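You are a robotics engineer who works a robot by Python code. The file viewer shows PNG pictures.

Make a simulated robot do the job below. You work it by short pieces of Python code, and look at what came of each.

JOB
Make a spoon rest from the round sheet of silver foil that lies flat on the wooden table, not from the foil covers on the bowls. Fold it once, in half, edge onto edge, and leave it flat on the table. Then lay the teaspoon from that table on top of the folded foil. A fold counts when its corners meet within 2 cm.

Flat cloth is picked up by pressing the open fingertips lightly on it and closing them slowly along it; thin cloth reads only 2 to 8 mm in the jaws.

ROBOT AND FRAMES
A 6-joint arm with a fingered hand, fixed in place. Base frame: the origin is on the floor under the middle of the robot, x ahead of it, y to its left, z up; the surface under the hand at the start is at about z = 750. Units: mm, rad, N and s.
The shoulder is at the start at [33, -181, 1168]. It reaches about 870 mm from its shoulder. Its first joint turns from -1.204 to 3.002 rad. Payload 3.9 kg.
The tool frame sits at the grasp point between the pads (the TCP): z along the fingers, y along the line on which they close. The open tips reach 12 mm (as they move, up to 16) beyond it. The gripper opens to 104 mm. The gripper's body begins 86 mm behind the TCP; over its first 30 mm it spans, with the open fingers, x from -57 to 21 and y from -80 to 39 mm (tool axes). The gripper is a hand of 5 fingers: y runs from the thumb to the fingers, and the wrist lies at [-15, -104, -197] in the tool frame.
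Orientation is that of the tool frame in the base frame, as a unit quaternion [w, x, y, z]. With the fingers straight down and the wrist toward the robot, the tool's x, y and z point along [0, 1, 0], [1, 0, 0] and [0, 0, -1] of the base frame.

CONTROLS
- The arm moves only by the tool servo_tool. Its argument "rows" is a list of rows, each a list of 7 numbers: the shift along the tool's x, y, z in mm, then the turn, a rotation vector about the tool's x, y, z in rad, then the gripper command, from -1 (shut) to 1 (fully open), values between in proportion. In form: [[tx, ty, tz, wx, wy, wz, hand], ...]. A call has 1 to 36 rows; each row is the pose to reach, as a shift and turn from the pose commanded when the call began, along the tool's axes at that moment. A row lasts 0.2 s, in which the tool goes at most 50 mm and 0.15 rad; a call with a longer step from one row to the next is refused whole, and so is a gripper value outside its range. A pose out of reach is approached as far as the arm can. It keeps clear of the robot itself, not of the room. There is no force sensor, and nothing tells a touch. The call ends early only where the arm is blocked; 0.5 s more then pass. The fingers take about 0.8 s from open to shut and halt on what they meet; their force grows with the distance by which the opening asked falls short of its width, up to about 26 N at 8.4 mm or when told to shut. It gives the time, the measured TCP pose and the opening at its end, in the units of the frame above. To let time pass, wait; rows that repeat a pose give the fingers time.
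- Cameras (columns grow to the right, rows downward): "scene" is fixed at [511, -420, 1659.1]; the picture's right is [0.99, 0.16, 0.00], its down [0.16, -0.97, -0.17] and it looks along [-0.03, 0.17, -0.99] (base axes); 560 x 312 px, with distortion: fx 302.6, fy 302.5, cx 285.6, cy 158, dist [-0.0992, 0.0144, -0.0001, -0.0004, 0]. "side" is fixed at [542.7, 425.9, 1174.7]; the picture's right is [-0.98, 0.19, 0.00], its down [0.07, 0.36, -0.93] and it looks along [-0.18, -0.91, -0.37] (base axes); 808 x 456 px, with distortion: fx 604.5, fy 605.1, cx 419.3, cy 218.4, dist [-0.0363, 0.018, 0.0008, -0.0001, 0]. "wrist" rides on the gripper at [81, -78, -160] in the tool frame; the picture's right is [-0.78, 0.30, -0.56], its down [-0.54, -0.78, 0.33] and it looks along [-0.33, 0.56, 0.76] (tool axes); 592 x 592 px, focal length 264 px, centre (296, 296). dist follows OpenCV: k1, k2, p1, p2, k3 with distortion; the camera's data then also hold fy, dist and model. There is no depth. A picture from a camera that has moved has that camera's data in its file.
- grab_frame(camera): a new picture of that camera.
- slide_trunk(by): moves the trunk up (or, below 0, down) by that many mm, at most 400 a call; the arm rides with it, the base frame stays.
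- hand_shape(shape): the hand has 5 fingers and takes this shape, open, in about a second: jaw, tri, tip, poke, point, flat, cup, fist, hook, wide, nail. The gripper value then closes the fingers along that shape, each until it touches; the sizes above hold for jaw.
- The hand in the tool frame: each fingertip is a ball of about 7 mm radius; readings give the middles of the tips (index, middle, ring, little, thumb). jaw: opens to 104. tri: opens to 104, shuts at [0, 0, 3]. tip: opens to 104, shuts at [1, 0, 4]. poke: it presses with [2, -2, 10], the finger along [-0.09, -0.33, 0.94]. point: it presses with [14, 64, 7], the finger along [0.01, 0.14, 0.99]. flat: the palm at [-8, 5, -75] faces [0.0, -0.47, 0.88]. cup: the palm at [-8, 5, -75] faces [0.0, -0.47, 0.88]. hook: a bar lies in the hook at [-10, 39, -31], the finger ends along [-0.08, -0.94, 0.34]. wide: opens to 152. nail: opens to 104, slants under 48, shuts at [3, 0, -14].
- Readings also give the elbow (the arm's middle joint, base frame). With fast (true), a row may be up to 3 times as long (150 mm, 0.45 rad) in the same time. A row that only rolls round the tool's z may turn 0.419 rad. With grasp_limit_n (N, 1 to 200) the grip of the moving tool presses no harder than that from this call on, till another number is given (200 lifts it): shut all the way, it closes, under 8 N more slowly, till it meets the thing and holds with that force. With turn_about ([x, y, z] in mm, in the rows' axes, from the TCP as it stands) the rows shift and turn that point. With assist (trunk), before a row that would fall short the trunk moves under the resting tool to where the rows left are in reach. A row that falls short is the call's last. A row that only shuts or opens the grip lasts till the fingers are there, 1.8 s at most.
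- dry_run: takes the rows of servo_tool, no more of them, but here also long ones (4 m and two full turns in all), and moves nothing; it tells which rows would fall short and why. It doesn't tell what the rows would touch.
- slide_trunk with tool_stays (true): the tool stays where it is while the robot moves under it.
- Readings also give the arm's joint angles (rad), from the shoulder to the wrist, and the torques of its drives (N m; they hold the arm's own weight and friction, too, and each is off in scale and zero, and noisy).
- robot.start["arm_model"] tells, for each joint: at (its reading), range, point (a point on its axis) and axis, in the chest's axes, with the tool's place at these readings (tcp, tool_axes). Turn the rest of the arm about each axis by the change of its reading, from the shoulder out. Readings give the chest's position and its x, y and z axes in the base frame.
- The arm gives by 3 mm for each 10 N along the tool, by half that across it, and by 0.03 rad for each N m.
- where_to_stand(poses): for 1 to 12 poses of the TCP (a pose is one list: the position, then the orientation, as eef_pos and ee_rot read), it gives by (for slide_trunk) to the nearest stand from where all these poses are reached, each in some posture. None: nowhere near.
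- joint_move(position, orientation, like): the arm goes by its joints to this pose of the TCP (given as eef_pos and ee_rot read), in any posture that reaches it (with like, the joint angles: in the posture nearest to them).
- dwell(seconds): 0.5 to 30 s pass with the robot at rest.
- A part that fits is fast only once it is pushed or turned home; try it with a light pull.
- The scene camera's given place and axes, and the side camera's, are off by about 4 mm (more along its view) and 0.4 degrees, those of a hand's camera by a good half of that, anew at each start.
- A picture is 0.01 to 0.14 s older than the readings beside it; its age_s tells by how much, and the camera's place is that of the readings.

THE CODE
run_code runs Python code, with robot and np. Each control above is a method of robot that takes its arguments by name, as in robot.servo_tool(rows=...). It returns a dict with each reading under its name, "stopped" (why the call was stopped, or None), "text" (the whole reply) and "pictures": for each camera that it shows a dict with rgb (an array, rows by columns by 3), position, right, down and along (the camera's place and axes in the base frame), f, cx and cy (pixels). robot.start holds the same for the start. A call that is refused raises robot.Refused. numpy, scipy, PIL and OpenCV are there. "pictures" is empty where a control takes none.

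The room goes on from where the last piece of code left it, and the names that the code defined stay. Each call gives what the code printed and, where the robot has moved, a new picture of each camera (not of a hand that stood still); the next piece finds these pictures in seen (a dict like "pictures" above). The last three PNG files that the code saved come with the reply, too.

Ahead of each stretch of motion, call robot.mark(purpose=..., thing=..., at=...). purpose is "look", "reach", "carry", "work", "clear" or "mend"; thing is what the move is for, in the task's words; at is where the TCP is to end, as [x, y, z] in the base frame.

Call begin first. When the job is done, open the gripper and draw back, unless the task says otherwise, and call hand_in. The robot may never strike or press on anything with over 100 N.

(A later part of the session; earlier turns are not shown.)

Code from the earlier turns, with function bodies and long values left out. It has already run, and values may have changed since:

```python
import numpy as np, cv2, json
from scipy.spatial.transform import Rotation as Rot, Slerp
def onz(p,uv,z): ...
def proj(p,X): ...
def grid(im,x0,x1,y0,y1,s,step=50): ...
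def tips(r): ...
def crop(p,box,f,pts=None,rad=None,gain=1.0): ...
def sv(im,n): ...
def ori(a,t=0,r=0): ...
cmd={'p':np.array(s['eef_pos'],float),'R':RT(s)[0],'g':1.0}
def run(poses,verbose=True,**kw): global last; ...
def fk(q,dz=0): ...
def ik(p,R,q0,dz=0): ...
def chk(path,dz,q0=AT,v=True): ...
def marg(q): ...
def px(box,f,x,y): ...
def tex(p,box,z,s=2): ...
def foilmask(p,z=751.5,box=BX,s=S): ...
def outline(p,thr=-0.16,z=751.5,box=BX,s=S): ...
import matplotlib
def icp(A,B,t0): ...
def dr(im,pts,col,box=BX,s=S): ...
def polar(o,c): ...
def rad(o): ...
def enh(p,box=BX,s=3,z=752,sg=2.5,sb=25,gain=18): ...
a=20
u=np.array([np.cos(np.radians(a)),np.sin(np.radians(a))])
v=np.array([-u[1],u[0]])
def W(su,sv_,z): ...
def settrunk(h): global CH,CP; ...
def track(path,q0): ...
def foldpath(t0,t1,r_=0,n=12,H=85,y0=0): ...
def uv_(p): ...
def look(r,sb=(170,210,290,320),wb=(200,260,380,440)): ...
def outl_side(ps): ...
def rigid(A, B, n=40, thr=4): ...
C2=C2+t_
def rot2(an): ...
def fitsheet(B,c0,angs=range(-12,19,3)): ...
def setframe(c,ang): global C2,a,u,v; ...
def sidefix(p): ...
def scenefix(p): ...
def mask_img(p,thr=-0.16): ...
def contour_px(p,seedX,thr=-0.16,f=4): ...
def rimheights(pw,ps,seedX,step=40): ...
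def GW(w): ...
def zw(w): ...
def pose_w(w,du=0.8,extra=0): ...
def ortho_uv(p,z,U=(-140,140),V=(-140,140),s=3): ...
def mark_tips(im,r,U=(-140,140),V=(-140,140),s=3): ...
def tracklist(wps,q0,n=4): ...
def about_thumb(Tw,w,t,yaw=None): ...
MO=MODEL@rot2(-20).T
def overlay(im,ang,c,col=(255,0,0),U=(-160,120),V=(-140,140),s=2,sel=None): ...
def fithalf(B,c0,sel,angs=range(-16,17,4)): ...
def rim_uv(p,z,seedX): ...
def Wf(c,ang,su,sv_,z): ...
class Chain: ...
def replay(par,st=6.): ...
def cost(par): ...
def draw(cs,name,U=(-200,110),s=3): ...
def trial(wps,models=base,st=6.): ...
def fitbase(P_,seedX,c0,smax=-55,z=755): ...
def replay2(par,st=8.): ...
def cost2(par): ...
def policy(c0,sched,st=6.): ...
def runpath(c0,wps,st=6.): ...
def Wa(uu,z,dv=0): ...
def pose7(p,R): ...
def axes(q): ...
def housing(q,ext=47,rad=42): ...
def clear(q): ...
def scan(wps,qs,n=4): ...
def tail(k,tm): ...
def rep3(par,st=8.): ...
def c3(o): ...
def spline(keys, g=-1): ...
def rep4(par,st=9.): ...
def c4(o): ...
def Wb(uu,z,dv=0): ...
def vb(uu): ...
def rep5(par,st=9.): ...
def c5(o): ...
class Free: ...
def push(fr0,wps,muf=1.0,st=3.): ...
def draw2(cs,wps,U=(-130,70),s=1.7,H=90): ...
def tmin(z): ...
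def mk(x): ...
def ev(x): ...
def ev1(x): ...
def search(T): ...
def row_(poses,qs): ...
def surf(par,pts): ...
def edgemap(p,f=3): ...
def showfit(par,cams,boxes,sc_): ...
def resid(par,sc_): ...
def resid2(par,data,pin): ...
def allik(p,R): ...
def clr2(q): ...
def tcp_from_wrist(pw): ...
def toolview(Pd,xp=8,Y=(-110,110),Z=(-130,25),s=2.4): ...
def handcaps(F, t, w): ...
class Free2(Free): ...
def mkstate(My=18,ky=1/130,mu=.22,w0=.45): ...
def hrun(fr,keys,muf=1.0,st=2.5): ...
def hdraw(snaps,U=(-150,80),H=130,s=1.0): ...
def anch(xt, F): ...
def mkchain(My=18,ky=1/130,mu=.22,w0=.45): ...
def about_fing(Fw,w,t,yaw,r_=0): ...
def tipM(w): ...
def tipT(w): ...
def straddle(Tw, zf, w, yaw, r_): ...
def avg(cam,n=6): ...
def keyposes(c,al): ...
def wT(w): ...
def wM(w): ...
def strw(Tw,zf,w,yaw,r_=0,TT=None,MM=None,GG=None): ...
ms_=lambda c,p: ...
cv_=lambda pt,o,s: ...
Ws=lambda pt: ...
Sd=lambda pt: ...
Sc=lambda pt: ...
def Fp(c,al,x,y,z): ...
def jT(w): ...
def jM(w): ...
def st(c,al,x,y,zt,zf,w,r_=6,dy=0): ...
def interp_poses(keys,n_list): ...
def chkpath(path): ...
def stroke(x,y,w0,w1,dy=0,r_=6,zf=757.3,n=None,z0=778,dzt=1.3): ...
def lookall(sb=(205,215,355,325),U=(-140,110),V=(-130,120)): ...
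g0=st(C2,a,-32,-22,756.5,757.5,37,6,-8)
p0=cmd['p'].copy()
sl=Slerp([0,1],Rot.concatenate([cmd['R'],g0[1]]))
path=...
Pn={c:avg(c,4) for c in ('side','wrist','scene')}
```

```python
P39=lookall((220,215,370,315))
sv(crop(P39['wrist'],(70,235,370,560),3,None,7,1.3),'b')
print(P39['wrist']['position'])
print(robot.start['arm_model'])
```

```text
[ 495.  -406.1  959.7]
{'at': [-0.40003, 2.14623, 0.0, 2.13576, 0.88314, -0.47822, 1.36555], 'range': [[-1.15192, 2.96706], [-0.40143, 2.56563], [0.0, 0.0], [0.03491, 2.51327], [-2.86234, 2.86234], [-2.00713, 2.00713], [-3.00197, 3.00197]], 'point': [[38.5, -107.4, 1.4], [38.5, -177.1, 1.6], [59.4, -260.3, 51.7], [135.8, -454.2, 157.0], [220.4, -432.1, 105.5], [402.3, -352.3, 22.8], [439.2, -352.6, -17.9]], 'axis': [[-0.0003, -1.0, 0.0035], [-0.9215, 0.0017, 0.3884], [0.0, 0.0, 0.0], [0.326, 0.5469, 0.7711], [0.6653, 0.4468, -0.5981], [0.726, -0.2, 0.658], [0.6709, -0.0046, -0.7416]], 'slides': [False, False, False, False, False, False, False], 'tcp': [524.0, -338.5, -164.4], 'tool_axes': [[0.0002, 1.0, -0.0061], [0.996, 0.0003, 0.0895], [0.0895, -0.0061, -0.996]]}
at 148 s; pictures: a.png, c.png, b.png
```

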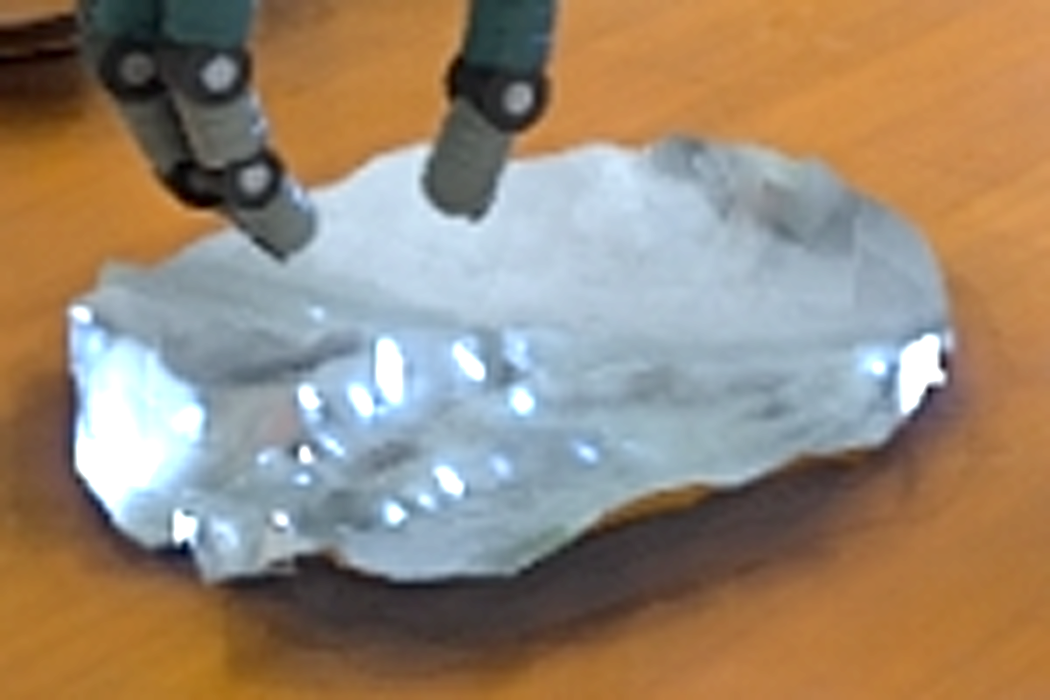

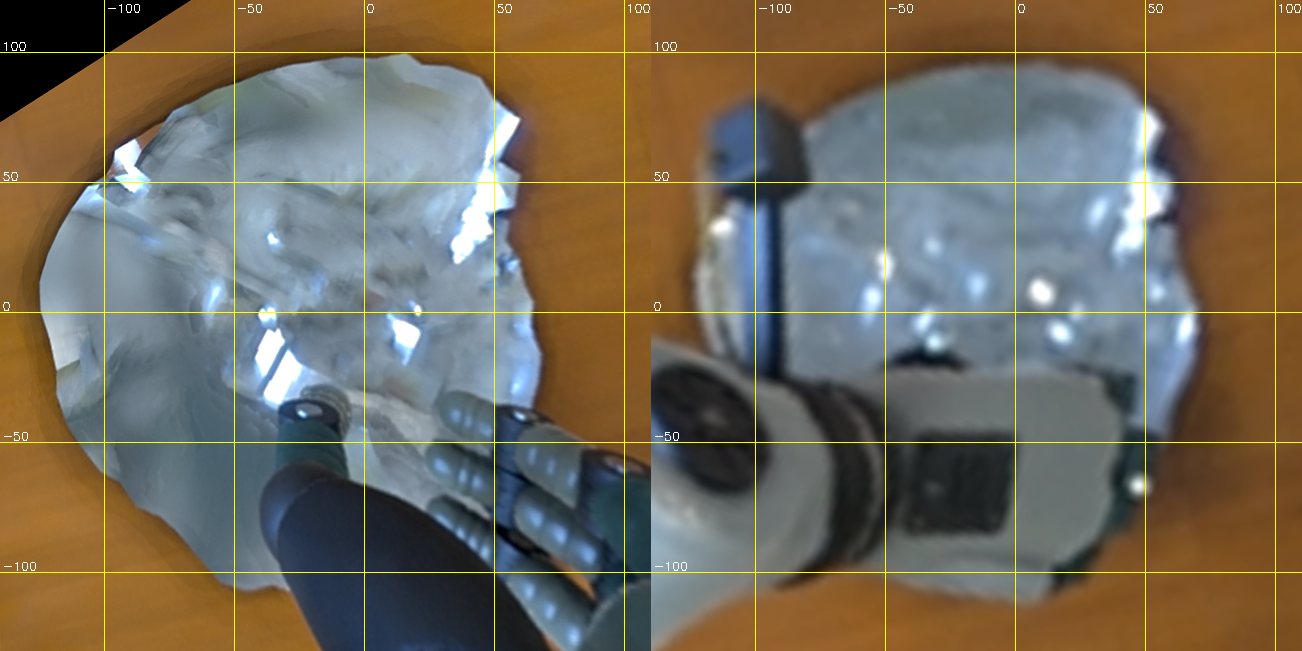

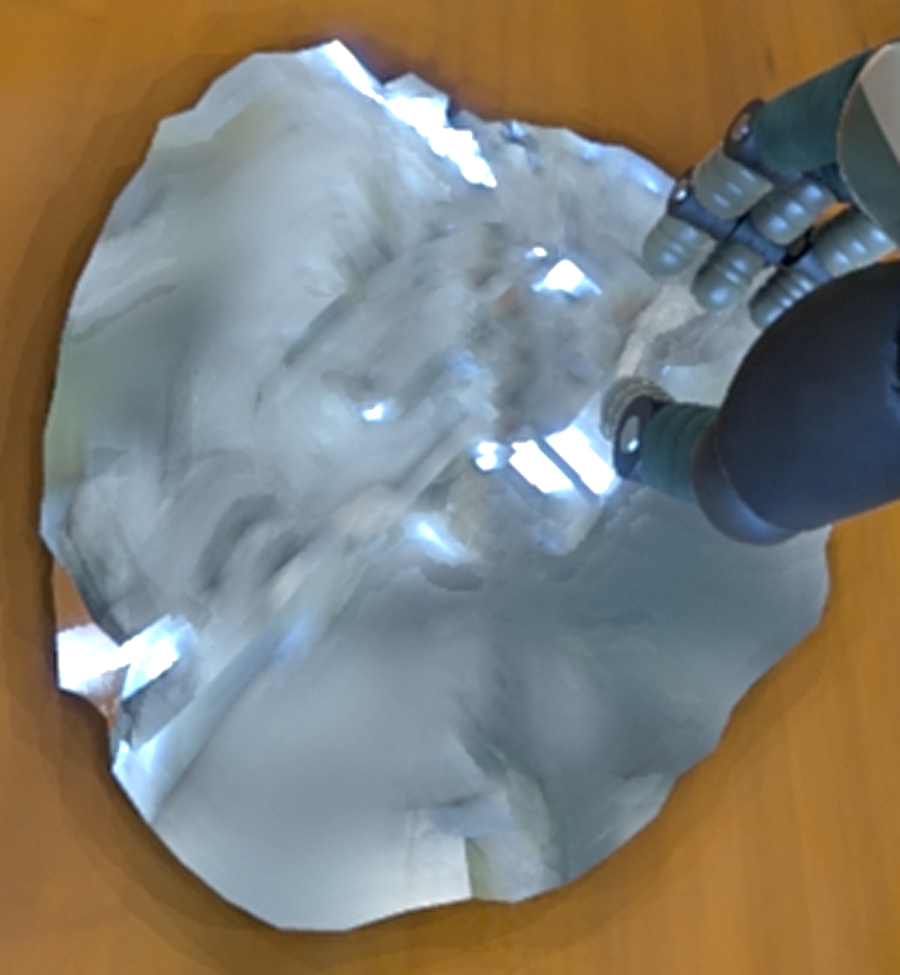

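```python
pw=avg('wrist',6);ps=sidefix(avg('side',6));pc=scenefix(avg('scene',6))
cw=contour_px(pw,W(-40,20,755));cs=contour_px(ps,W(-40,20,755))
print(len(cw),len(cs))
imw=crop(pw,(70,235,370,560),3,None,7,1.3).copy()
for x,y in cw[::6]: cv2.circle(imw,(int((x-70+.5)*3),int((y-235+.5)*3)),1,(255,0,0),-1)
ims=crop(ps,(220,215,370,315),7,None,7,1.7).copy()
for x,y in cs[::3]: cv2.circle(ims,(int((x-220+.5)*7),int((y-215+.5)*7)),1,(255,0,0),-1)
csf=cs.astype(np.float32).reshape(-1,1,2)
zs=np.arange(745,830,1.)
cen=np.array([-27,-5])
rows=[]
for px in cw[::40]:
    X=np.array([onz(pw,[px],z)[0] for z in zs]);q=proj(ps,X)
    d=np.array([cv2.pointPolygonTest(csf,(float(x),float(y)),True) for x,y in q])
    k=np.where(np.sign(d[1:])!=np.sign(d[:-1]))[0]
    f0=np.array([(X[15,:2]-C2)@u,(X[15,:2]-C2)@v])
    rows.append((round(np.degrees(np.arctan2(*(f0-cen)[::-1]))),[(round((X[i,:2]-C2)@u),round((X[i,:2]-C2)@v),int(zs[i]),'in' if d[i+1]>0 else 'out') for i in k],round(d.max(),1)))
for r_ in rows: print(r_)
sv(imw,'a');sv(ims,'b')
```

```text
13.0))
(-145, [(-102, -51, 775, 'out')], np.float64(12.6))
(-140, [(-97, -55, 775, 'out')], np.float64(11.8))
(-135, [(-92, -62, 772, 'out')], np.float64(12.1))
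(-130, [(-86, -67, 773, 'out')], np.float64(10.7))
(-126, [(-80, -71, 772, 'out')], np.float64(10.7))
(-120, [(-73, -79, 769, 'out')], np.float64(11.3))
(-113, [(-71, -55, 813, 'out')], np.float64(14.7))
(-107, [], np.float64(19.9))
(-102, [], np.float64(20.9))
(-98, [], np.float64(20.9))
(-94, [], np.float64(21.4))
(-89, [], np.float64(23.0))
(-86, [(-18, -128, 757, 'in')], np.float64(26.3))
(-84, [(-13, -136, 761, 'in')], np.float64(30.1))
(-81, [(-8, -143, 768, 'in')], np.float64(33.2))
(-81, [(-8, -150, 771, 'in')], np.float64(33.2))
(-85, [(-14, -160, 764, 'in')], np.float64(33.3))
(-88, [(-20, -172, 757, 'in')], np.float64(33.3))
(-91, [(-26, -185, 749, 'in')], np.float64(33.3))
(-93, [], np.float64(33.1))
(-96, [], np.float64(32.9))
(-97, [], np.float64(33.2))
(-99, [], np.float64(33.4))
(-100, [], np.float64(33.3))
(-101, [], np.float64(33.2))
(-101, [], np.float64(33.3))
(-99, [], np.float64(32.1))
(-97, [], np.float64(29.9))
(-95, [(-45, -272, 749, 'in')], np.float64(26.2))
(-93, [(-43, -252, 773, 'in')], np.float64(21.7))
(-93, [(-45, -259, 770, 'in')], np.float64(21.7))
(-96, [(-52, -283, 750, 'in')], np.float64(24.9))
(-98, [], np.float64(28.4))
(-100, [], np.float64(31.1))
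(-101, [], np.float64(31.0))
(-102, [], np.float64(30.3))
(-101, [], np.float64(27.0))
(-101, [], np.float64(25.6))
(-102, [], np.float64(27.4))
(-104, [], np.float64(29.7))
(-106, [], np.float64(31.0))
(-108, [], np.float64(32.4))
(-109, [], np.float64(33.5))
(-110, [], np.float64(33.3))
(-111, [], np.float64(33.2))
(-112, [], np.float64(31.8))
(-111, [], np.float64(33.2))
(-110, [], np.float64(32.5))
(-109, [], np.float64(31.5))
(-107, [], np.float64(30.6))
(-106, [], np.float64(28.8))
(-104, [], np.float64(26.7))
(-102, [], np.float64(24.4))
(-100, [(-85, -344, 749, 'in')], np.float64(20.4))
(-98, [(-76, -327, 764, 'in')], np.float64(16.0))
(-96, [(-64, -369, 750, 'in')], np.float64(13.9))
(-96, [], np.float64(13.1))
(-97, [(-71, -377, 747, 'in')], np.float64(14.1))
(-99, [(-80, -374, 750, 'in')], np.float64(14.2))
(-100, [], np.float64(13.9))
(-101, [], np.float64(15.8))
(-101, [], np.float64(14.7))
(-102, [], np.float64(19.1))
(-104, [], np.float64(21.5))
(-106, [], np.float64(23.9))
(-107, [], np.float64(26.2))
(-109, [], np.float64(28.5))
(-110, [], np.float64(29.2))
(-109, [], np.float64(26.6))
(-107, [], np.float64(24.6))
(-106, [], np.float64(22.7))
(-104, [], np.float64(20.7))
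(-103, [], np.float64(18.3))
(-101, [], np.float64(13.9))
(-99, [], np.float64(12.4))
(-99, [], np.float64(12.4))
(-101, [], np.float64(13.0))
(-102, [], np.float64(16.8))
(-104, [], np.float64(18.9))
(-105, [], np.float64(21.4))
(-107, [], np.float64(23.4))
(-106, [], np.float64(22.2))
(-105, [], np.float64(19.2))
(-103, [], np.float64(16.9))
(-104, [], np.float64(17.1))
(-104, [], np.float64(16.8))
(-104, [], np.float64(16.1))
(-104, [], np.float64(14.2))
(-103, [], np.float64(12.2))
(-102, [], np.float64(11.1))
(-102, [(-112, -341, 802, 'out'), (-111, -326, 808, 'in')], np.float64(9.3))
(-102, [(-114, -363, 797, 'out'), (-111, -318, 815, 'in')], np.float64(7.5))
(-101, [(-109, -378, 795, 'out'), (-105, -305, 823, 'in')], np.float64(6.3))
(-99, [(-101, -382, 796, 'out')], np.float64(5.0))
(-98, [(-94, -395, 794, 'out')], np.float64(3.3))
(-97, [(-85, -420, 788, 'out')], np.float64(1.4))
(-95, [], np.float64(-0.5))
(-94, [], np.float64(-2.4))
(-93, [], np.float64(-3.9))
(-91, [], np.float64(-2.2))
(-90, [], np.float64(-0.5))
(-88, [(-37, -365, 826, 'in')], np.float64(1.0))
(-87, [(5, -594, 757, 'out')], np.float64(6.7))
(-86, [(12, -555, 774, 'out')], np.float64(10.6))
(-84, [(19, -518, 790, 'out')], np.float64(14.8))
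(-83, [(20, -462, 811, 'out')], np.float64(18.7))
(-81, [(25, -434, 823, 'out')], np.float64(22.6))
(-79, [], np.float64(27.3))
(-78, [], np.float64(31.9))
(-76, [], np.float64(35.7))
(-75, [], np.float64(37.9))
(-73, [], np.float64(40.2))
(-72, [(243, -823, 760, 'in')], np.float64(42.4))
(-70, [(248, -779, 778, 'in')], np.float64(44.7))
(-69, [(252, -737, 795, 'in')], np.float64(40.5))
(-67, [(255, -696, 811, 'in')], np.float64(22.7))
(-66, [(257, -657, 826, 'in')], np.float64(4.0))
(-64, [], np.float64(-23.3))
(-63, [], np.float64(-27.9))
(-63, [(263, -608, 826, 'in')], np.float64(4.2))
(-64, [(254, -603, 811, 'in')], np.float64(25.4))
(-65, [(246, -608, 795, 'in')], np.float64(34.3))
(-65, [(253, -607, 781, 'in')], np.float64(29.1))
(-64, [(263, -607, 767, 'in')], np.float64(23.7))
(-63, [(276, -602, 755, 'in')], np.float64(18.5))
(-62, [(283, -578, 750, 'in')], np.float64(13.4))
(-60, [(287, -540, 754, 'in')], np.float64(10.0))
(-58, [(290, -505, 764, 'in')], np.float64(9.3))
(-56, [(291, -473, 779, 'in')], np.float64(11.5))
(-54, [(292, -447, 796, 'in')], np.float64(15.2))
(-52, [(284, -416, 818, 'in')], np.float64(16.2))
(-51, [], np.float64(-2.4))
(-50, [(295, -400, 815, 'in')], np.float64(17.1))
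(-49, [(296, -383, 808, 'in')], np.float64(11.4))
(-47, [(300, -361, 815, 'in')], np.float64(11.3))
(-45, [(302, -338, 820, 'in')], np.float64(9.9))
(-44, [], np.float64(-18.9))
(-43, [], np.float64(-70.8))
(-43, [], np.float64(-140.3))
(-43, [], np.float64(-209.7))
(-44, [], np.float64(-273.1))
(-45, [], np.float64(-308.0))
(-47, [], np.float64(-254.5))
(-49, [], np.float64(-249.3))
(-50, [], np.float64(-175.1))
(-51, [], np.float64(-181.4))
(-51, [], np.float64(-245.0))
(-52, [], np.float64(-312.3))
(-52, [], np.float64(-402.9))
(-51, [], np.float64(-497.4))
(-49, [], np.float64(-644.6))
(-48, [], np.float64(-942.0))
(-47, [], np.float64(-1840.1))
(-45, [], np.float64(-6724.1))
(-45, [], np.float64(-120622.6))
(136, [], np.float64(-545771007.9))
(137, [], np.float64(-2341930.7))
(138, [], np.float64(-62008.4))
(139, [], np.float64(-8574.7))
(140, [], np.float64(-2630.5))
(141, [], np.float64(-1295.1))
(142, [], np.float64(-819.4))
(143, [], np.float64(-584.5))
(144, [], np.float64(-440.8))
(145, [], np.float64(-340.4))
(146, [], np.float64(-264.4))
(147, [], np.float64(-204.1))
(148, [], np.float64(-154.5))
(149, [], np.float64(-112.9))
(150, [], np.float64(-77.3))
(150, [], np.float64(-46.5))
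(151, [], np.float64(-19.6))
(152, [], np.float64(-10.1))
(153, [], np.float64(-26.4))
(154, [], np.float64(-44.4))
(155, [], np.float64(-64.4))
(155, [], np.float64(-86.6))
(156, [], np.float64(-111.4))
(157, [], np.float64(-139.5))
(158, [], np.float64(-171.6))
(159, [], np.float64(-208.6))
(160, [], np.float64(-251.9))
(161, [], np.float64(-303.8))
(163, [], np.float64(-367.4))
(164, [], np.float64(-448.4))
(165, [], np.float64(-557.6))
(166, [], np.float64(-717.3))
(167, [], np.float64(-982.8))
(-12, [], np.float64(-1236.1))
(-10, [], np.float64(-1602.6))
(-9, [], np.float64(-2220.3))
(-8, [], np.float64(-3363.4))
(-6, [], np.float64(-5731.0))
(-5, [], np.float64(-11367.9))
(-4, [], np.float64(-27459.0))
(-2, [], np.float64(-86745.7))
(-1, [], np.float64(-46238.4))
(1, [], np.float64(-8621.0))
(2, [], np.float64(-2929.0))
(4, [], np.float64(-1469.2))
(5, [], np.float64(-928.4))
(7, [], np.float64(-664.6))
(9, [], np.float64(-508.1))
(10, [], np.float64(-403.0))
(12, [], np.float64(-327.1))
(13, [], np.float64(-270.4))
(15, [], np.float64(-227.9))
(17, [], np.float64(-196.7))
(18, [], np.float64(-175.2))
(20, [], np.float64(-162.0))
(21, [], np.float64(-155.6))
(23, [], np.float64(-149.3))
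(25, [], np.float64(-133.2))
(26, [], np.float64(-120.8))
(28, [], np.float64(-111.9))
(29, [], np.float64(-105.9))
(31, [], np.float64(-102.4))
(32, [], np.float64(-99.6))
(34, [], np.float64(-87.6))
(35, [], np.float64(-76.9))
(37, [], np.float64(-67.2))
(38, [], np.float64(-58.7))
(40, [], np.float64(-51.3))
(41, [], np.float64(-45.0))
(42, [], np.float64(-39.7))
(44, [], np.float64(-35.4))
(45, [], np.float64(-31.5))
(46, [], np.float64(-27.0))
(47, [], np.float64(-22.7))
(48, [], np.float64(-19.3))
(50, [], np.float64(-16.9))
at 148 s; pictures: a.png, b.png
```

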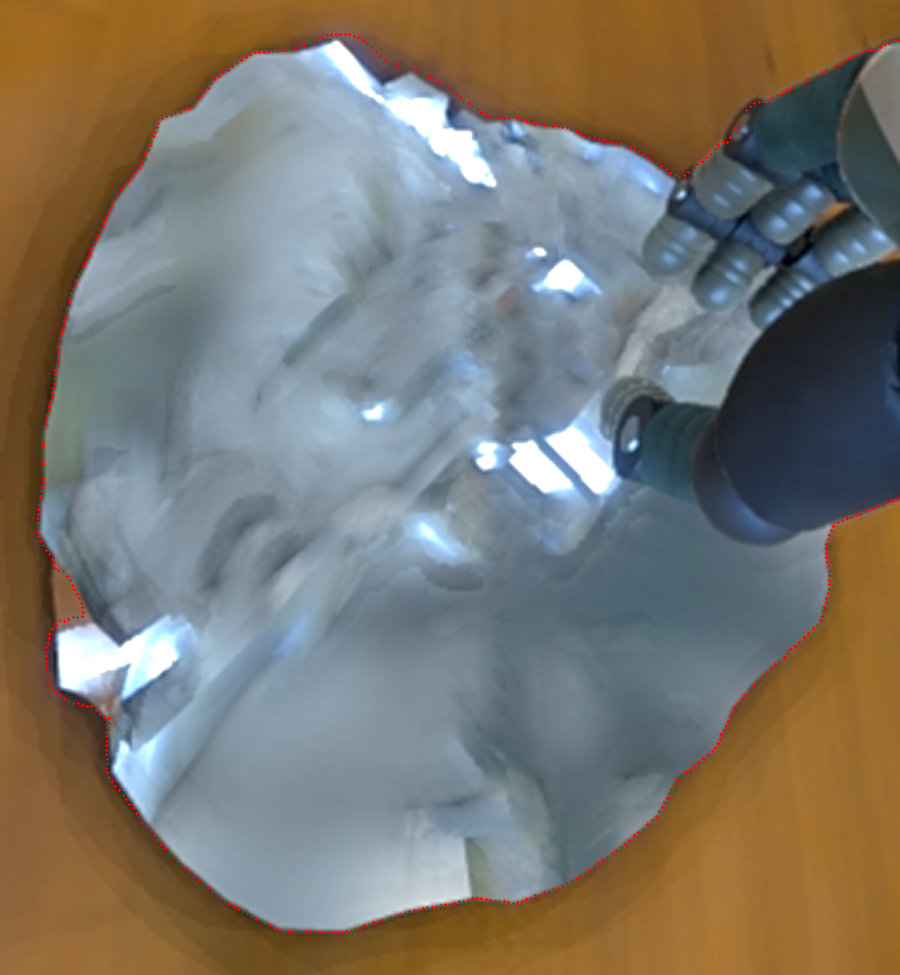

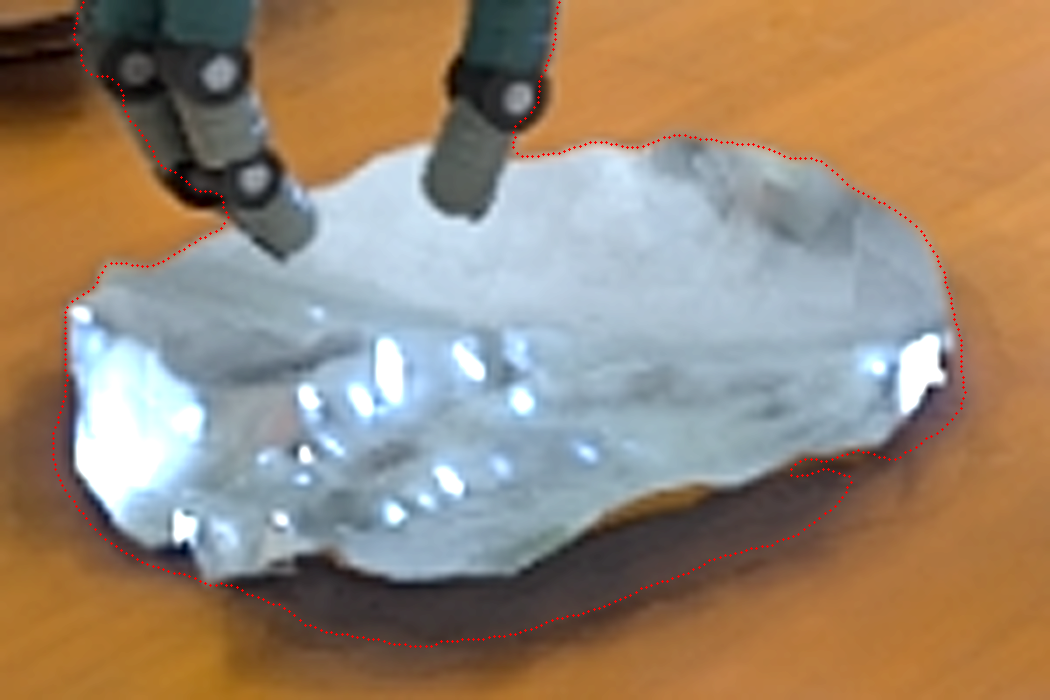

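```python
far=[(70,315),(80,300),(105,266),(155,268),(230,232),(310,192),(345,180),(380,158),(425,143),(515,157),(600,143),(645,150),(680,136),(790,160),(820,163),(860,195),(915,222),(940,270),(948,335)]
near=[(945,375),(905,420),(885,445),(810,455),(740,485),(690,485),(630,505),(570,545),(520,572),(400,580),(365,572),(325,552),(290,570),(205,582),(190,548),(150,548),(115,525),(78,470),(75,380)]
csf=(np.array(far+near)/7.-.5+[220,215]).astype(np.float32).reshape(-1,1,2)
wr=np.array([(680,178),(625,148),(565,128),(480,118),(450,105),(415,75),(380,85),(337,40),(300,52),(255,55),(215,80),(195,105),(160,120),(150,160),(115,205),(75,290),(55,380),(45,440),(42,530),(55,565),(60,685),(108,715),(112,770),(160,835),(215,890),(280,928),(345,930),(410,910),(470,898),(515,902),(565,882),(650,822),(680,778),(718,745),(735,708),(820,622),(830,580),(828,525)])/3.-.5+[70,235]
zs=np.arange(740,830,.5)
for px in wr:
    X=np.array([onz(pw,[px],z)[0] for z in zs]);q=proj(ps,X)
    d=np.array([cv2.pointPolygonTest(csf,(float(x),float(y)),True) for x,y in q])
    k=np.where(np.sign(d[1:])!=np.sign(d[:-1]))[0]
    print(np.round((px+.5-[70,235])*3).astype(int),[(round(X[i,0]),round(X[i,1]),int(zs[i]),'in' if d[i+1]>0 else 'out') for i in k],round(d.max(),1))
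print(W(-27,-5,750))
print(np.ptp(MO,axis=0),np.linalg.norm(MO,axis=1).min(),np.linalg.norm(MO,axis=1).max())
```

```text
[680 178] [(666, -405, 766, 'in'), (636, -405, 800, 'out')] 8.6
[625 148] [(663, -386, 758, 'in'), (617, -391, 814, 'out')] 13.4
[565 128] [(654, -368, 754, 'in'), (598, -381, 826, 'out')] 20.1
[480 118] [(634, -349, 751, 'in')] 25.0
[450 105] [(626, -342, 755, 'in')] 26.3
[415  75] [(620, -331, 762, 'in')] 27.2
[380  85] [(608, -330, 764, 'in')] 29.5
[337  40] [(604, -315, 770, 'in')] 30.1
[300  52] [(595, -313, 767, 'in')] 28.3
[255  55] [(584, -309, 769, 'in')] 26.6
[215  80] [(572, -311, 768, 'in')] 25.6
[195 105] [(564, -316, 770, 'in')] 24.7
[160 120] [(554, -318, 775, 'in')] 24.1
[150 160] [(547, -325, 774, 'in')] 24.2
[115 205] [(536, -330, 773, 'in')] 23.1
[ 75 290] [(521, -340, 770, 'in'), (513, -361, 828, 'out')] 19.9
[ 55 380] [(509, -353, 766, 'in'), (505, -368, 821, 'out')] 15.7
[ 45 440] [(502, -361, 762, 'in'), (500, -373, 814, 'out')] 11.7
[ 42 530] [(493, -375, 761, 'in'), (493, -382, 806, 'out')] 6.6
[ 55 565] [(491, -381, 760, 'in'), (492, -386, 803, 'out')] 5.6
[ 60 685] [] -0.2
[108 715] [(482, -408, 753, 'in'), (484, -408, 784, 'out')] 1.3
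[112 770] [] -1.2
[160 835] [] -1.5
[215 890] [] -0.9
[280 928] [(481, -457, 761, 'out')] 1.3
[345 930] [(487, -465, 767, 'out')] 5.6
[410 910] [(496, -471, 770, 'out')] 11.5
[470 898] [(503, -477, 775, 'out')] 13.3
[515 902] [(507, -486, 773, 'out')] 13.5
[565 882] [(515, -493, 772, 'out')] 14.4
[650 822] [(533, -500, 775, 'out')] 13.8
[680 778] [(543, -503, 771, 'out')] 14.1
[718 745] [(554, -507, 772, 'out')] 13.1
[735 708] [(562, -506, 772, 'out')] 12.8
[820 622] [(593, -516, 772, 'out')] 9.4
[830 580] [(605, -514, 770, 'out')] 8.0
[828 525] [(619, -508, 766, 'out')] 7.0
[ 574.1 -422.8  750. ]
[210.2 210.7] 97.20730027157148 117.18460214487567
at 148 s; pictures: none, as the robot has not moved
```

```python
RIM=np.array([(666,-405,766),(663,-386,758),(654,-368,754),(634,-349,753),(626,-342,755),(620,-331,762),(608,-330,764),(604,-315,770),(595,-313,767),(584,-309,769),(572,-311,768),(564,-316,770),(554,-318,775),(547,-325,774),(536,-330,773),(521,-340,770),(509,-353,766),(502,-361,762),(493,-375,761),(491,-381,760),(484,-396,766),(482,-408,765),(478,-416,762),(476,-430,762),(478,-444,762),(481,-457,762),(487,-465,767),(496,-471,770),(503,-477,775),(507,-486,773),(515,-493,772),(533,-500,775),(543,-503,771),(554,-507,772),(562,-506,772),(593,-516,772),(605,-514,770),(619,-508,766)],float)
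import matplotlib
matplotlib.use('Agg')
import matplotlib.pyplot as plt
fig,ax=plt.subplots(1,2,figsize=(13,6.5))
ax[0].plot(*MO.T,'.-');ax[0].set_aspect('equal');ax[0].grid()
ax[1].plot(*RIM[:,:2].T,'o-');ax[1].set_aspect('equal');ax[1].grid()
X=np.array([W(x,y,760) for x,y in [(70,-5),(66,-30),(60,-50),(52,-70),(40,-85),(25,-100),(10,-110),(-10,-108)]]);ax[1].plot(*X[:,:2].T,'x-')
for r_ in RIM[::2]: ax[1].text(r_[0],r_[1],str(int(r_[2]-750)))
plt.savefig('a.png')
print(robot.start['pictures'].keys())
```

```text
Traceback (most recent call last):
  File "code160", line 2, in <module>
    import matplotlib
ModuleNotFoundError: No module named 'matplotlib'
at 148 s; pictures: none, as the robot has not moved
```

```python
def canvas(x0,x1,y0,y1,s=2.5):
    im=np.full((int((y1-y0)*s),int((x1-x0)*s),3),40,np.uint8);im=grid(im,x0,x1,y0,y1,s)
    def px(p): return (int((p[0]-x0)*s),int((y1-p[1])*s))
    return im,px
im1,px1=canvas(-130,130,-130,130)
for p in MO: cv2.circle(im1,px1(p),2,(255,80,80),-1)
cv2.circle(im1,px1((0,0)),int(105*2.5),(90,90,255),1)
im2,px2=canvas(445,705,-550,-290)
for p in RIM: cv2.circle(im2,px2(p),3,(255,80,80),-1);cv2.putText(im2,str(int(p[2]-750)),px2(p+[2,2,0]),0,.4,(255,255,255),1)
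X=np.array([W(x,y,760) for x,y in [(70,-5),(66,-30),(60,-50),(52,-70),(40,-85),(25,-100),(10,-110),(-10,-108)]])
for p in X: cv2.circle(im2,px2(p),3,(80,255,80),-1)
cv2.circle(im2,px2((574,-420)),int(100*2.5),(90,90,255),1)
sv(np.hstack([im1,im2]),'a')
p0=robot.start['pictures']
sv(np.hstack([cv2.resize(p0['wrist']['rgb'],None,fx=1.2,fy=1.2)]),'b')
sv(cv2.resize(p0['scene']['rgb'],None,fx=2,fy=2,interpolation=cv2.INTER_CUBIC),'c')
```

```text
at 148 s; pictures: a.png, b.png, c.png
```

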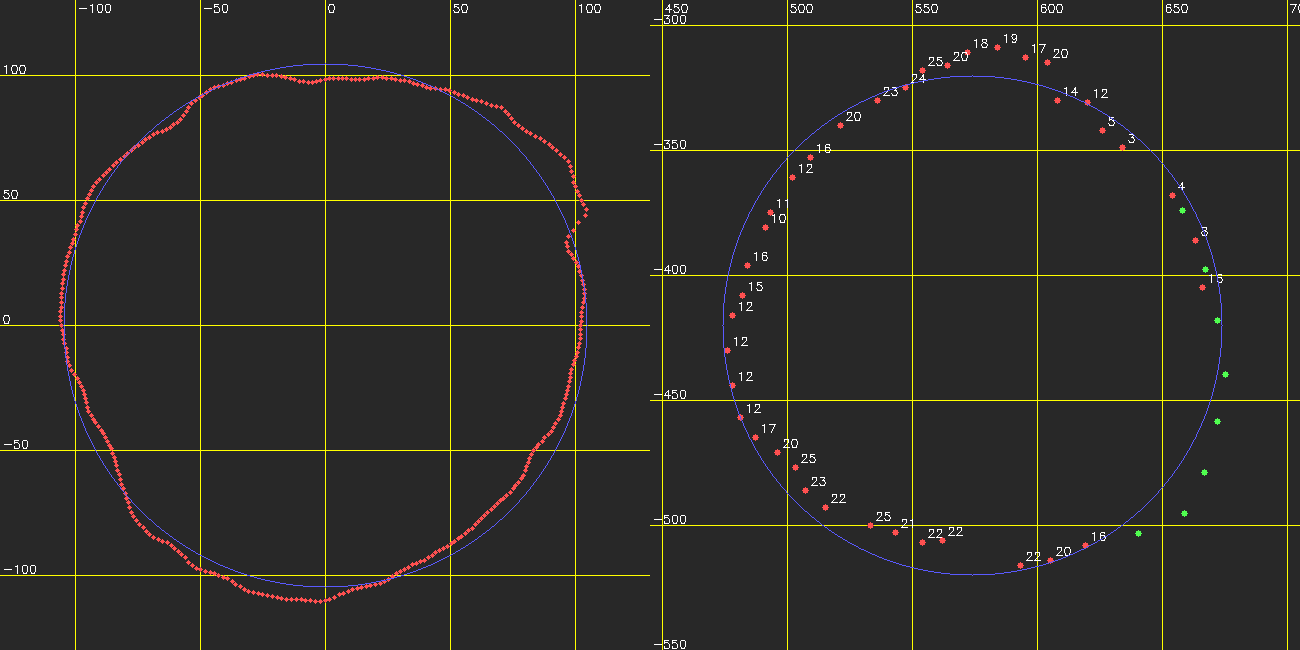

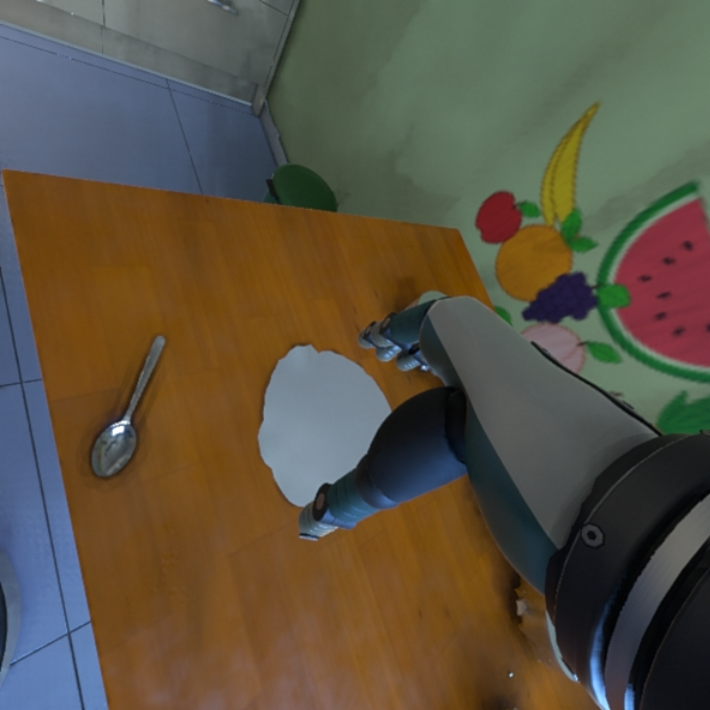

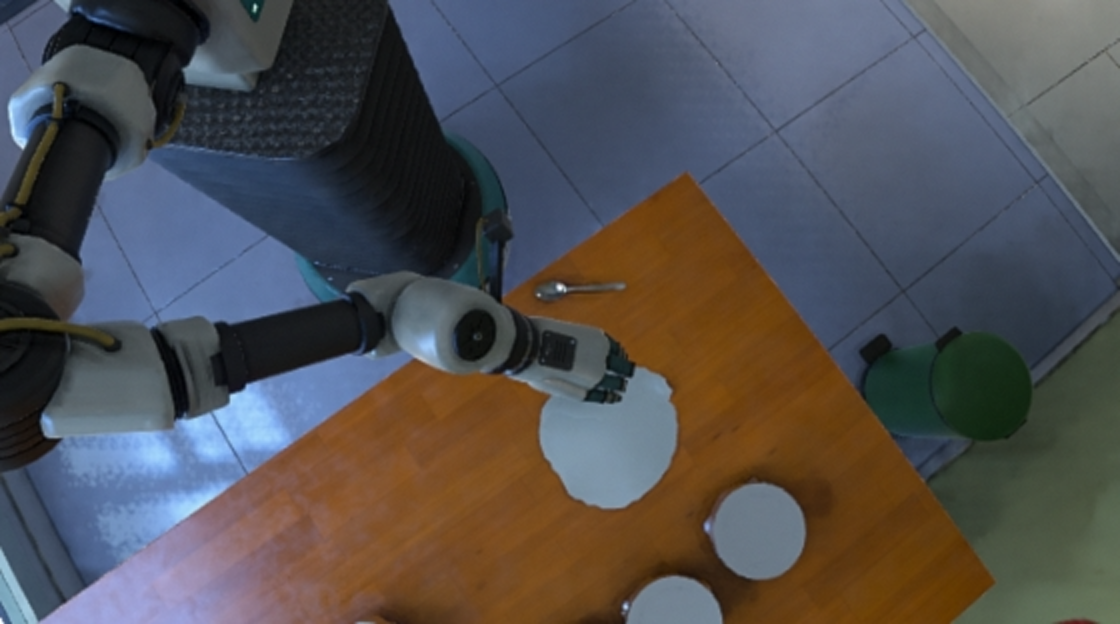

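```python
print([ (w,np.round(jT(w),1),np.round(jM(w),1)) for w in (0,28,60,100)])
print([ (w,np.round(wT(w),1),np.round(wM(w),1)) for w in (28,60,100,125,150)])
rng=np.random.default_rng(0)
def allik2(p,R,n=10):
    sol=[]
    seeds=[[0.15,0.9,0,1.35,-0.26,0.77,1.16],[-0.63,1.9,0,1.62,1.14,0.88,0.44],[-0.5,2.2,0,1.6,0.3,0.6,1.5],[0.2,1.3,0,1.5,-0.6,0.8,2.2],[0.85,.83,0,1.04,-1.93,1.365,2.4],[-0.4,2.1,0,1.5,.9,.8,-1],[0.15,0.9,0,1.35,2.8,-0.77,-2],[-0.63,1.9,0,1.62,-2,-0.88,-2.6],[-0.63,1.9,0,1.62,-2,-0.88,2.6],[0.15,0.9,0,1.35,2.8,-0.77,2]]
    for s_ in seeds[:n]:
        q,e=ik(np.array(p,float),R,np.array(s_))
        if e<1 and all(np.abs(q-x).max()>.05 for x in sol): sol.append(q)
    return sol
import time
t0=time.time()
settrunk(-95)
Tw=np.array([576,-418,758.])
for yaw in (-110,-90,-70,-50,-20,10,40,70,90,110):
    o=[]
    for t in (0,-20,-35,-45,-55):
        R=ori(yaw,t,0);p=Tw-R.apply(jT(90))
        S=allik2(p,R,6)
        o.append(f't{t}:'+','.join(f'{min(clr2(q)):.0f}/m{marg(q):.1f}' for q in S))
    print(yaw,' | '.join(o))
print(time.time()-t0)
```

```text
[(0, array([ 0.2, -7.5,  2.7]), array([-11.2,   7. ,   4. ])), (28, array([  0.2, -21.5,   2.7]), array([-11.2,  21. ,   4. ])), (60, array([  0.2, -37.5,   2.7]), array([-11.2,  37. ,   4. ])), (100, array([  0.2, -57.5,   2.7]), array([-11.2,  57. ,   4. ]))]
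[(28, array([  0.3, -21.4,   3. ]), array([-11.1,  21. ,   3.8])), (60, array([  0.3, -37.3,   3. ]), array([-11.1,  37. ,   3.8])), (100, array([  0.3, -57.2,   2.4]), array([-11.1,  57. ,   3.2])), (125, array([  0.3, -69.6,  -3.9]), array([-11.1,  69.5,  -3.1])), (150, array([  0.3, -82. , -13. ]), array([-11.1,  82. , -12.2]))]
-110 t0:38/m0.1 | t-20:35/m0.1 | t-35:30/m0.2,28/m0.1 | t-45:17/m0.2,26/m0.1 | t-55:-16/m0.2,29/m0.1
-90 t0:25/m0.2 | t-20:4/m0.3 | t-35:-9/m0.4,-8/m0.3 | t-45:-15/m0.5,-19/m0.4 | t-55:-29/m0.5,-27/m0.5
-70 t0:16/m0.3 | t-20:-17/m0.5,13/m0.1 | t-35:-36/m0.6,-18/m0.4 | t-45:-45/m0.6,-37/m0.6 | t-55:-52/m0.5,-51/m0.6
-50 t0:12/m0.5,137/m0.1 | t-20:-26/m0.7,114/m0.1 | t-35:-48/m0.7,86/m0.0,-1/m0.1 | t-45:-57/m0.7,-20/m0.3,61/m0.0 | t-55:-62/m0.7,-38/m0.6
-20 t0:134/m0.2 | t-20:115/m0.3 | t-35:-31/m0.7,84/m0.2 | t-45:-36/m0.8 | t-55:-31/m0.9,32/m0.2
10 t0:65/m0.3,139/m0.1 | t-20:56/m0.4,142/m0.2 | t-35:49/m0.6,106/m0.3 | t-45:16/m1.1,77/m0.3 | t-55:-15/m1.0,44/m0.2
40 t0:75/m0.6,131/m0.2 | t-20:59/m0.8,104/m0.3 | t-35:42/m0.9,75/m0.2 | t-45:18/m0.9,49/m0.1 | t-55:-16/m0.9,20/m0.0
70 t0:96/m0.3,136/m0.1 | t-20:85/m0.3,99/m0.0 | t-35:47/m0.1 | t-45: | t-55:
90 t0:113/m0.1,142/m0.0 | t-20: | t-35: | t-45: | t-55:
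110 t0: | t-20: | t-35: | t-45: | t-55:
17.170294046401978
at 148 s; pictures: none, as the robot has not moved
```

```python
t0=time.time()
for h in (-50,-95,-150):
    settrunk(h);print('trunk',h)
    for yaw in (50,70,85,100,120):
        o=[]
        for t in (0,15,30,45,60):
            R=ori(yaw,t,0);p=np.array([576,-395,758.])-R.apply(jM(100))
            S=allik2(p,R,6)
            o.append(f't{t}:'+','.join(f'{min(clr2(q)):.0f}/m{marg(q):.2f}' for q in S))
        print(yaw,' | '.join(o))
settrunk(-95)
print(time.time()-t0)
```

```text
trunk -50
50 t0:115/m0.55,137/m0.12 | t15:122/m0.37,182/m0.17 | t30:129/m0.19,218/m0.08 | t45: | t60:
70 t0:131/m0.33 | t15:146/m0.27,185/m0.03 | t30:139/m0.17,218/m0.06 | t45: | t60:
85 t0: | t15:173/m0.24 | t30:147/m0.17,219/m0.04 | t45: | t60:
100 t0: | t15: | t30:155/m0.16,220/m0.01 | t45: | t60:
120 t0: | t15: | t30:165/m0.10 | t45:114/m0.03 | t60:
trunk -95
50 t0:81/m0.49,132/m0.39 | t15:182/m0.30,86/m0.27 | t30:219/m0.13,90/m0.06 | t45: | t60:
70 t0:106/m0.23,138/m0.15 | t15:103/m0.16,184/m0.22 | t30:218/m0.11,97/m0.04 | t45: | t60:
85 t0:136/m0.17 | t15:124/m0.09,187/m0.16 | t30:104/m0.03,219/m0.08 | t45: | t60:
100 t0: | t15:156/m0.08,191/m0.03 | t30:110/m0.01,220/m0.06 | t45: | t60:
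120 t0: | t15: | t30:222/m0.03 | t45:229/m0.00,76/m0.00 | t60:
trunk -150
50 t0:130/m0.57,46/m0.43 | t15:182/m0.38,46/m0.16 | t30:219/m0.18 | t45: | t60:
70 t0:57/m0.13,135/m0.38 | t15:182/m0.29,58/m0.03 | t30:218/m0.15 | t45: | t60:
85 t0:141/m0.25 | t15:186/m0.22 | t30:219/m0.13 | t45:229/m0.00 | t60:
100 t0: | t15:189/m0.14 | t30:220/m0.10 | t45:229/m0.01 | t60:
120 t0: | t15:196/m0.06 | t30:222/m0.07 | t45:229/m0.04 | t60:
23.402517318725586
at 148 s; pictures: none, as the robot has not moved
```

```python
ks=[k for k in globals() if k[0]=='P' and k[1:].isdigit()]
print(sorted(ks,key=lambda s:int(s[1:])))
def tcp_from_wrist(p):
    Mc=np.array([[-0.78,0.30,-0.56],[-0.54,-0.78,0.33],[-0.33,0.56,0.76]])
    Mw=np.array([p['right'],p['down'],p['along']])
    R=Rot.align_vectors(Mw,Mc)[0];return np.array(p['position'])-R.apply([81,-78,-160]),R
ims=[]
for k in sorted(ks,key=lambda s:int(s[1:]))[-8:]:
    Pk=globals()[k]
    if isinstance(Pk,dict) and 'side' in Pk:
        im=crop(Pk['side'],(190,130,370,310),2,None,7,1.6).copy();cv2.putText(im,k,(5,20),0,.7,(255,255,0),2);ims.append(im)
while len(ims)<8: ims.append(np.zeros_like(ims[0]))
sv(np.vstack([np.hstack(ims[:4]),np.hstack(ims[4:8])]),'a')
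p0=robot.start['pictures']['side'];c_=proj(p0,[504,-345.5,1000])[0].astype(int)
sv(crop(p0,(c_[0]-80,c_[1]-70,c_[0]+80,c_[1]+60),7,None,7,1.8),'b')
```

```text
['P0', 'P1', 'P2', 'P3', 'P4', 'P5', 'P6', 'P7', 'P8', 'P9', 'P10', 'P11', 'P12', 'P13', 'P14', 'P15', 'P16', 'P17', 'P18', 'P19', 'P20', 'P21', 'P22', 'P23', 'P24', 'P25', 'P26', 'P27', 'P28', 'P29', 'P30', 'P31', 'P32', 'P33', 'P34', 'P35', 'P36', 'P37', 'P38', 'P39']
at 148 s; pictures: a.png, b.png
```

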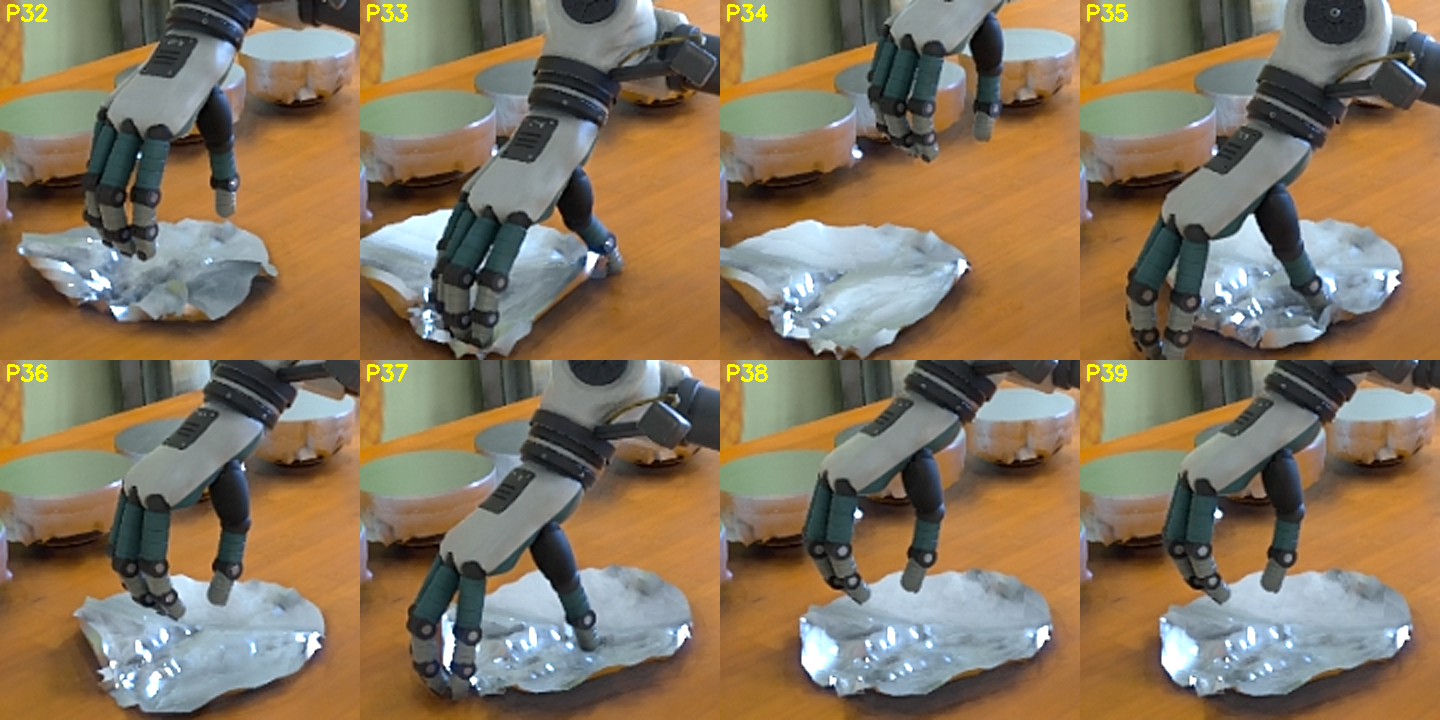

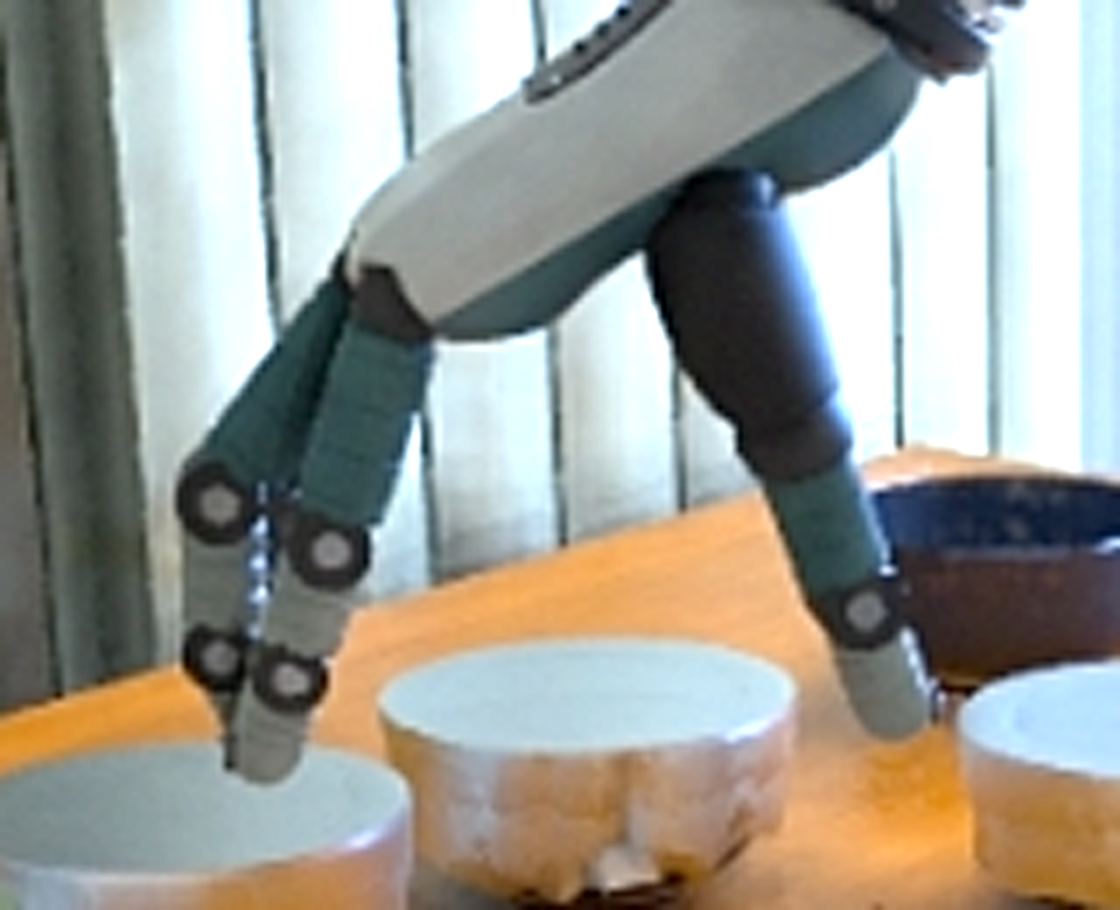

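```python
t0=time.time()
cen=np.array([576,-418.])
for h in (-40,-95,-160,-220):
    settrunk(h);print('trunk',h)
    for yaw in (-125,-110,-95,55,70,85):
        o=[];n_=np.array([np.cos(np.radians(yaw)),np.sin(np.radians(yaw))])
        for t,w in ((0,140),(-25,130),(-45,110),(-45,40)):
            R=ori(yaw,t,0);p=np.r_[cen-48*n_,758]-R.apply(wT(w))
            S=allik2(p,R,6)
            o.append(f't{t}:'+','.join(f'{clr2(q)[0]:.0f};{clr2(q)[1]:.0f}/m{marg(q):.2f}' for q in S))
        print(yaw,' | '.join(o))
settrunk(-95)
print(time.time()-t0)
```

```text
trunk -40
-125 t0:120;116/m0.17 | t-25: | t-45: | t-45:
-110 t0:117;98/m0.24 | t-25:74;94/m0.25 | t-45:72;131/m0.14 | t-45:
-95 t0:117;80/m0.34 | t-25:73;62/m0.39 | t-45:22;44/m0.38,69;57/m0.33 | t-45:-1;40/m0.36,47;60/m0.32
55 t0:117;130/m0.54 | t-25:74;117/m0.39 | t-45: | t-45:
70 t0:118;155/m0.27 | t-25: | t-45: | t-45:
85 t0: | t-25: | t-45: | t-45:
trunk -95
-125 t0: | t-25:74;78/m0.00 | t-45: | t-45:
-110 t0:117;35/m0.06 | t-25:73;40/m0.13 | t-45:22;32/m0.13,68;37/m0.09 | t-45:-2;36/m0.12,47;47/m0.07
-95 t0:118;20/m0.16 | t-25:73;5/m0.28 | t-45:23;-6/m0.35,67;-12/m0.30 | t-45:0;-14/m0.33,44;-14/m0.30
55 t0:118;82/m0.43,122;274/m0.17 | t-25:73;71/m0.51,89;250/m0.13 | t-45:22;53/m0.42 | t-45:-1;54/m0.31
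70 t0:117;99/m0.29,125;265/m0.08 | t-25:75;107/m0.23 | t-45: | t-45:
85 t0:119;115/m0.17 | t-25: | t-45: | t-45:
trunk -160
-125 t0: | t-25: | t-45: | t-45:
-110 t0: | t-25:74;-29/m0.02 | t-45:22;-32/m0.10,66;-43/m0.08 | t-45:-0;-30/m0.07,44;-41/m0.06
-95 t0: | t-25:76;-58/m0.18 | t-45:21;-74/m0.32,66;-81/m0.27 | t-45:-1;-79/m0.31,43;-87/m0.28
55 t0:119;25/m0.31,119;254/m0.29 | t-25:74;22/m0.49,82;223/m0.46 | t-45:23;11/m0.51,35;188/m0.38 | t-45:-0;4/m0.45,14;171/m0.27
70 t0:117;36/m0.16,122;250/m0.23 | t-25:73;47/m0.17,84;216/m0.31 | t-45:21;53/m0.04,31;160/m0.02 | t-45:
85 t0:117;50/m0.01,126;245/m0.18 | t-25:86;187/m0.05 | t-45: | t-45:
trunk -220
-125 t0: | t-25: | t-45: | t-45:
-110 t0: | t-25: | t-45:22;-91/m0.09 | t-45:-2;-94/m0.06
-95 t0: | t-25:80;-105/m0.09 | t-45:24;-128/m0.30,68;-136/m0.25 | t-45:-0;-136/m0.29,45;-144/m0.28
55 t0:122;-19/m0.20,117;225/m0.36 | t-25:75;-21/m0.46,75;181/m0.59 | t-45:22;-28/m0.58,26;142/m0.70 | t-45:-0;-28/m0.54,4;128/m0.71
70 t0:118;-11/m0.04,119;226/m0.30 | t-25:73;-6/m0.13,79;191/m0.42 | t-45:23;-3/m0.09,28;151/m0.31 | t-45:-1;0/m0.00,6;127/m0.20
85 t0:123;226/m0.24 | t-25:83;181/m0.28 | t-45: | t-45:
33.54836678504944
at 148 s; pictures: none, as the robot has not moved
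```

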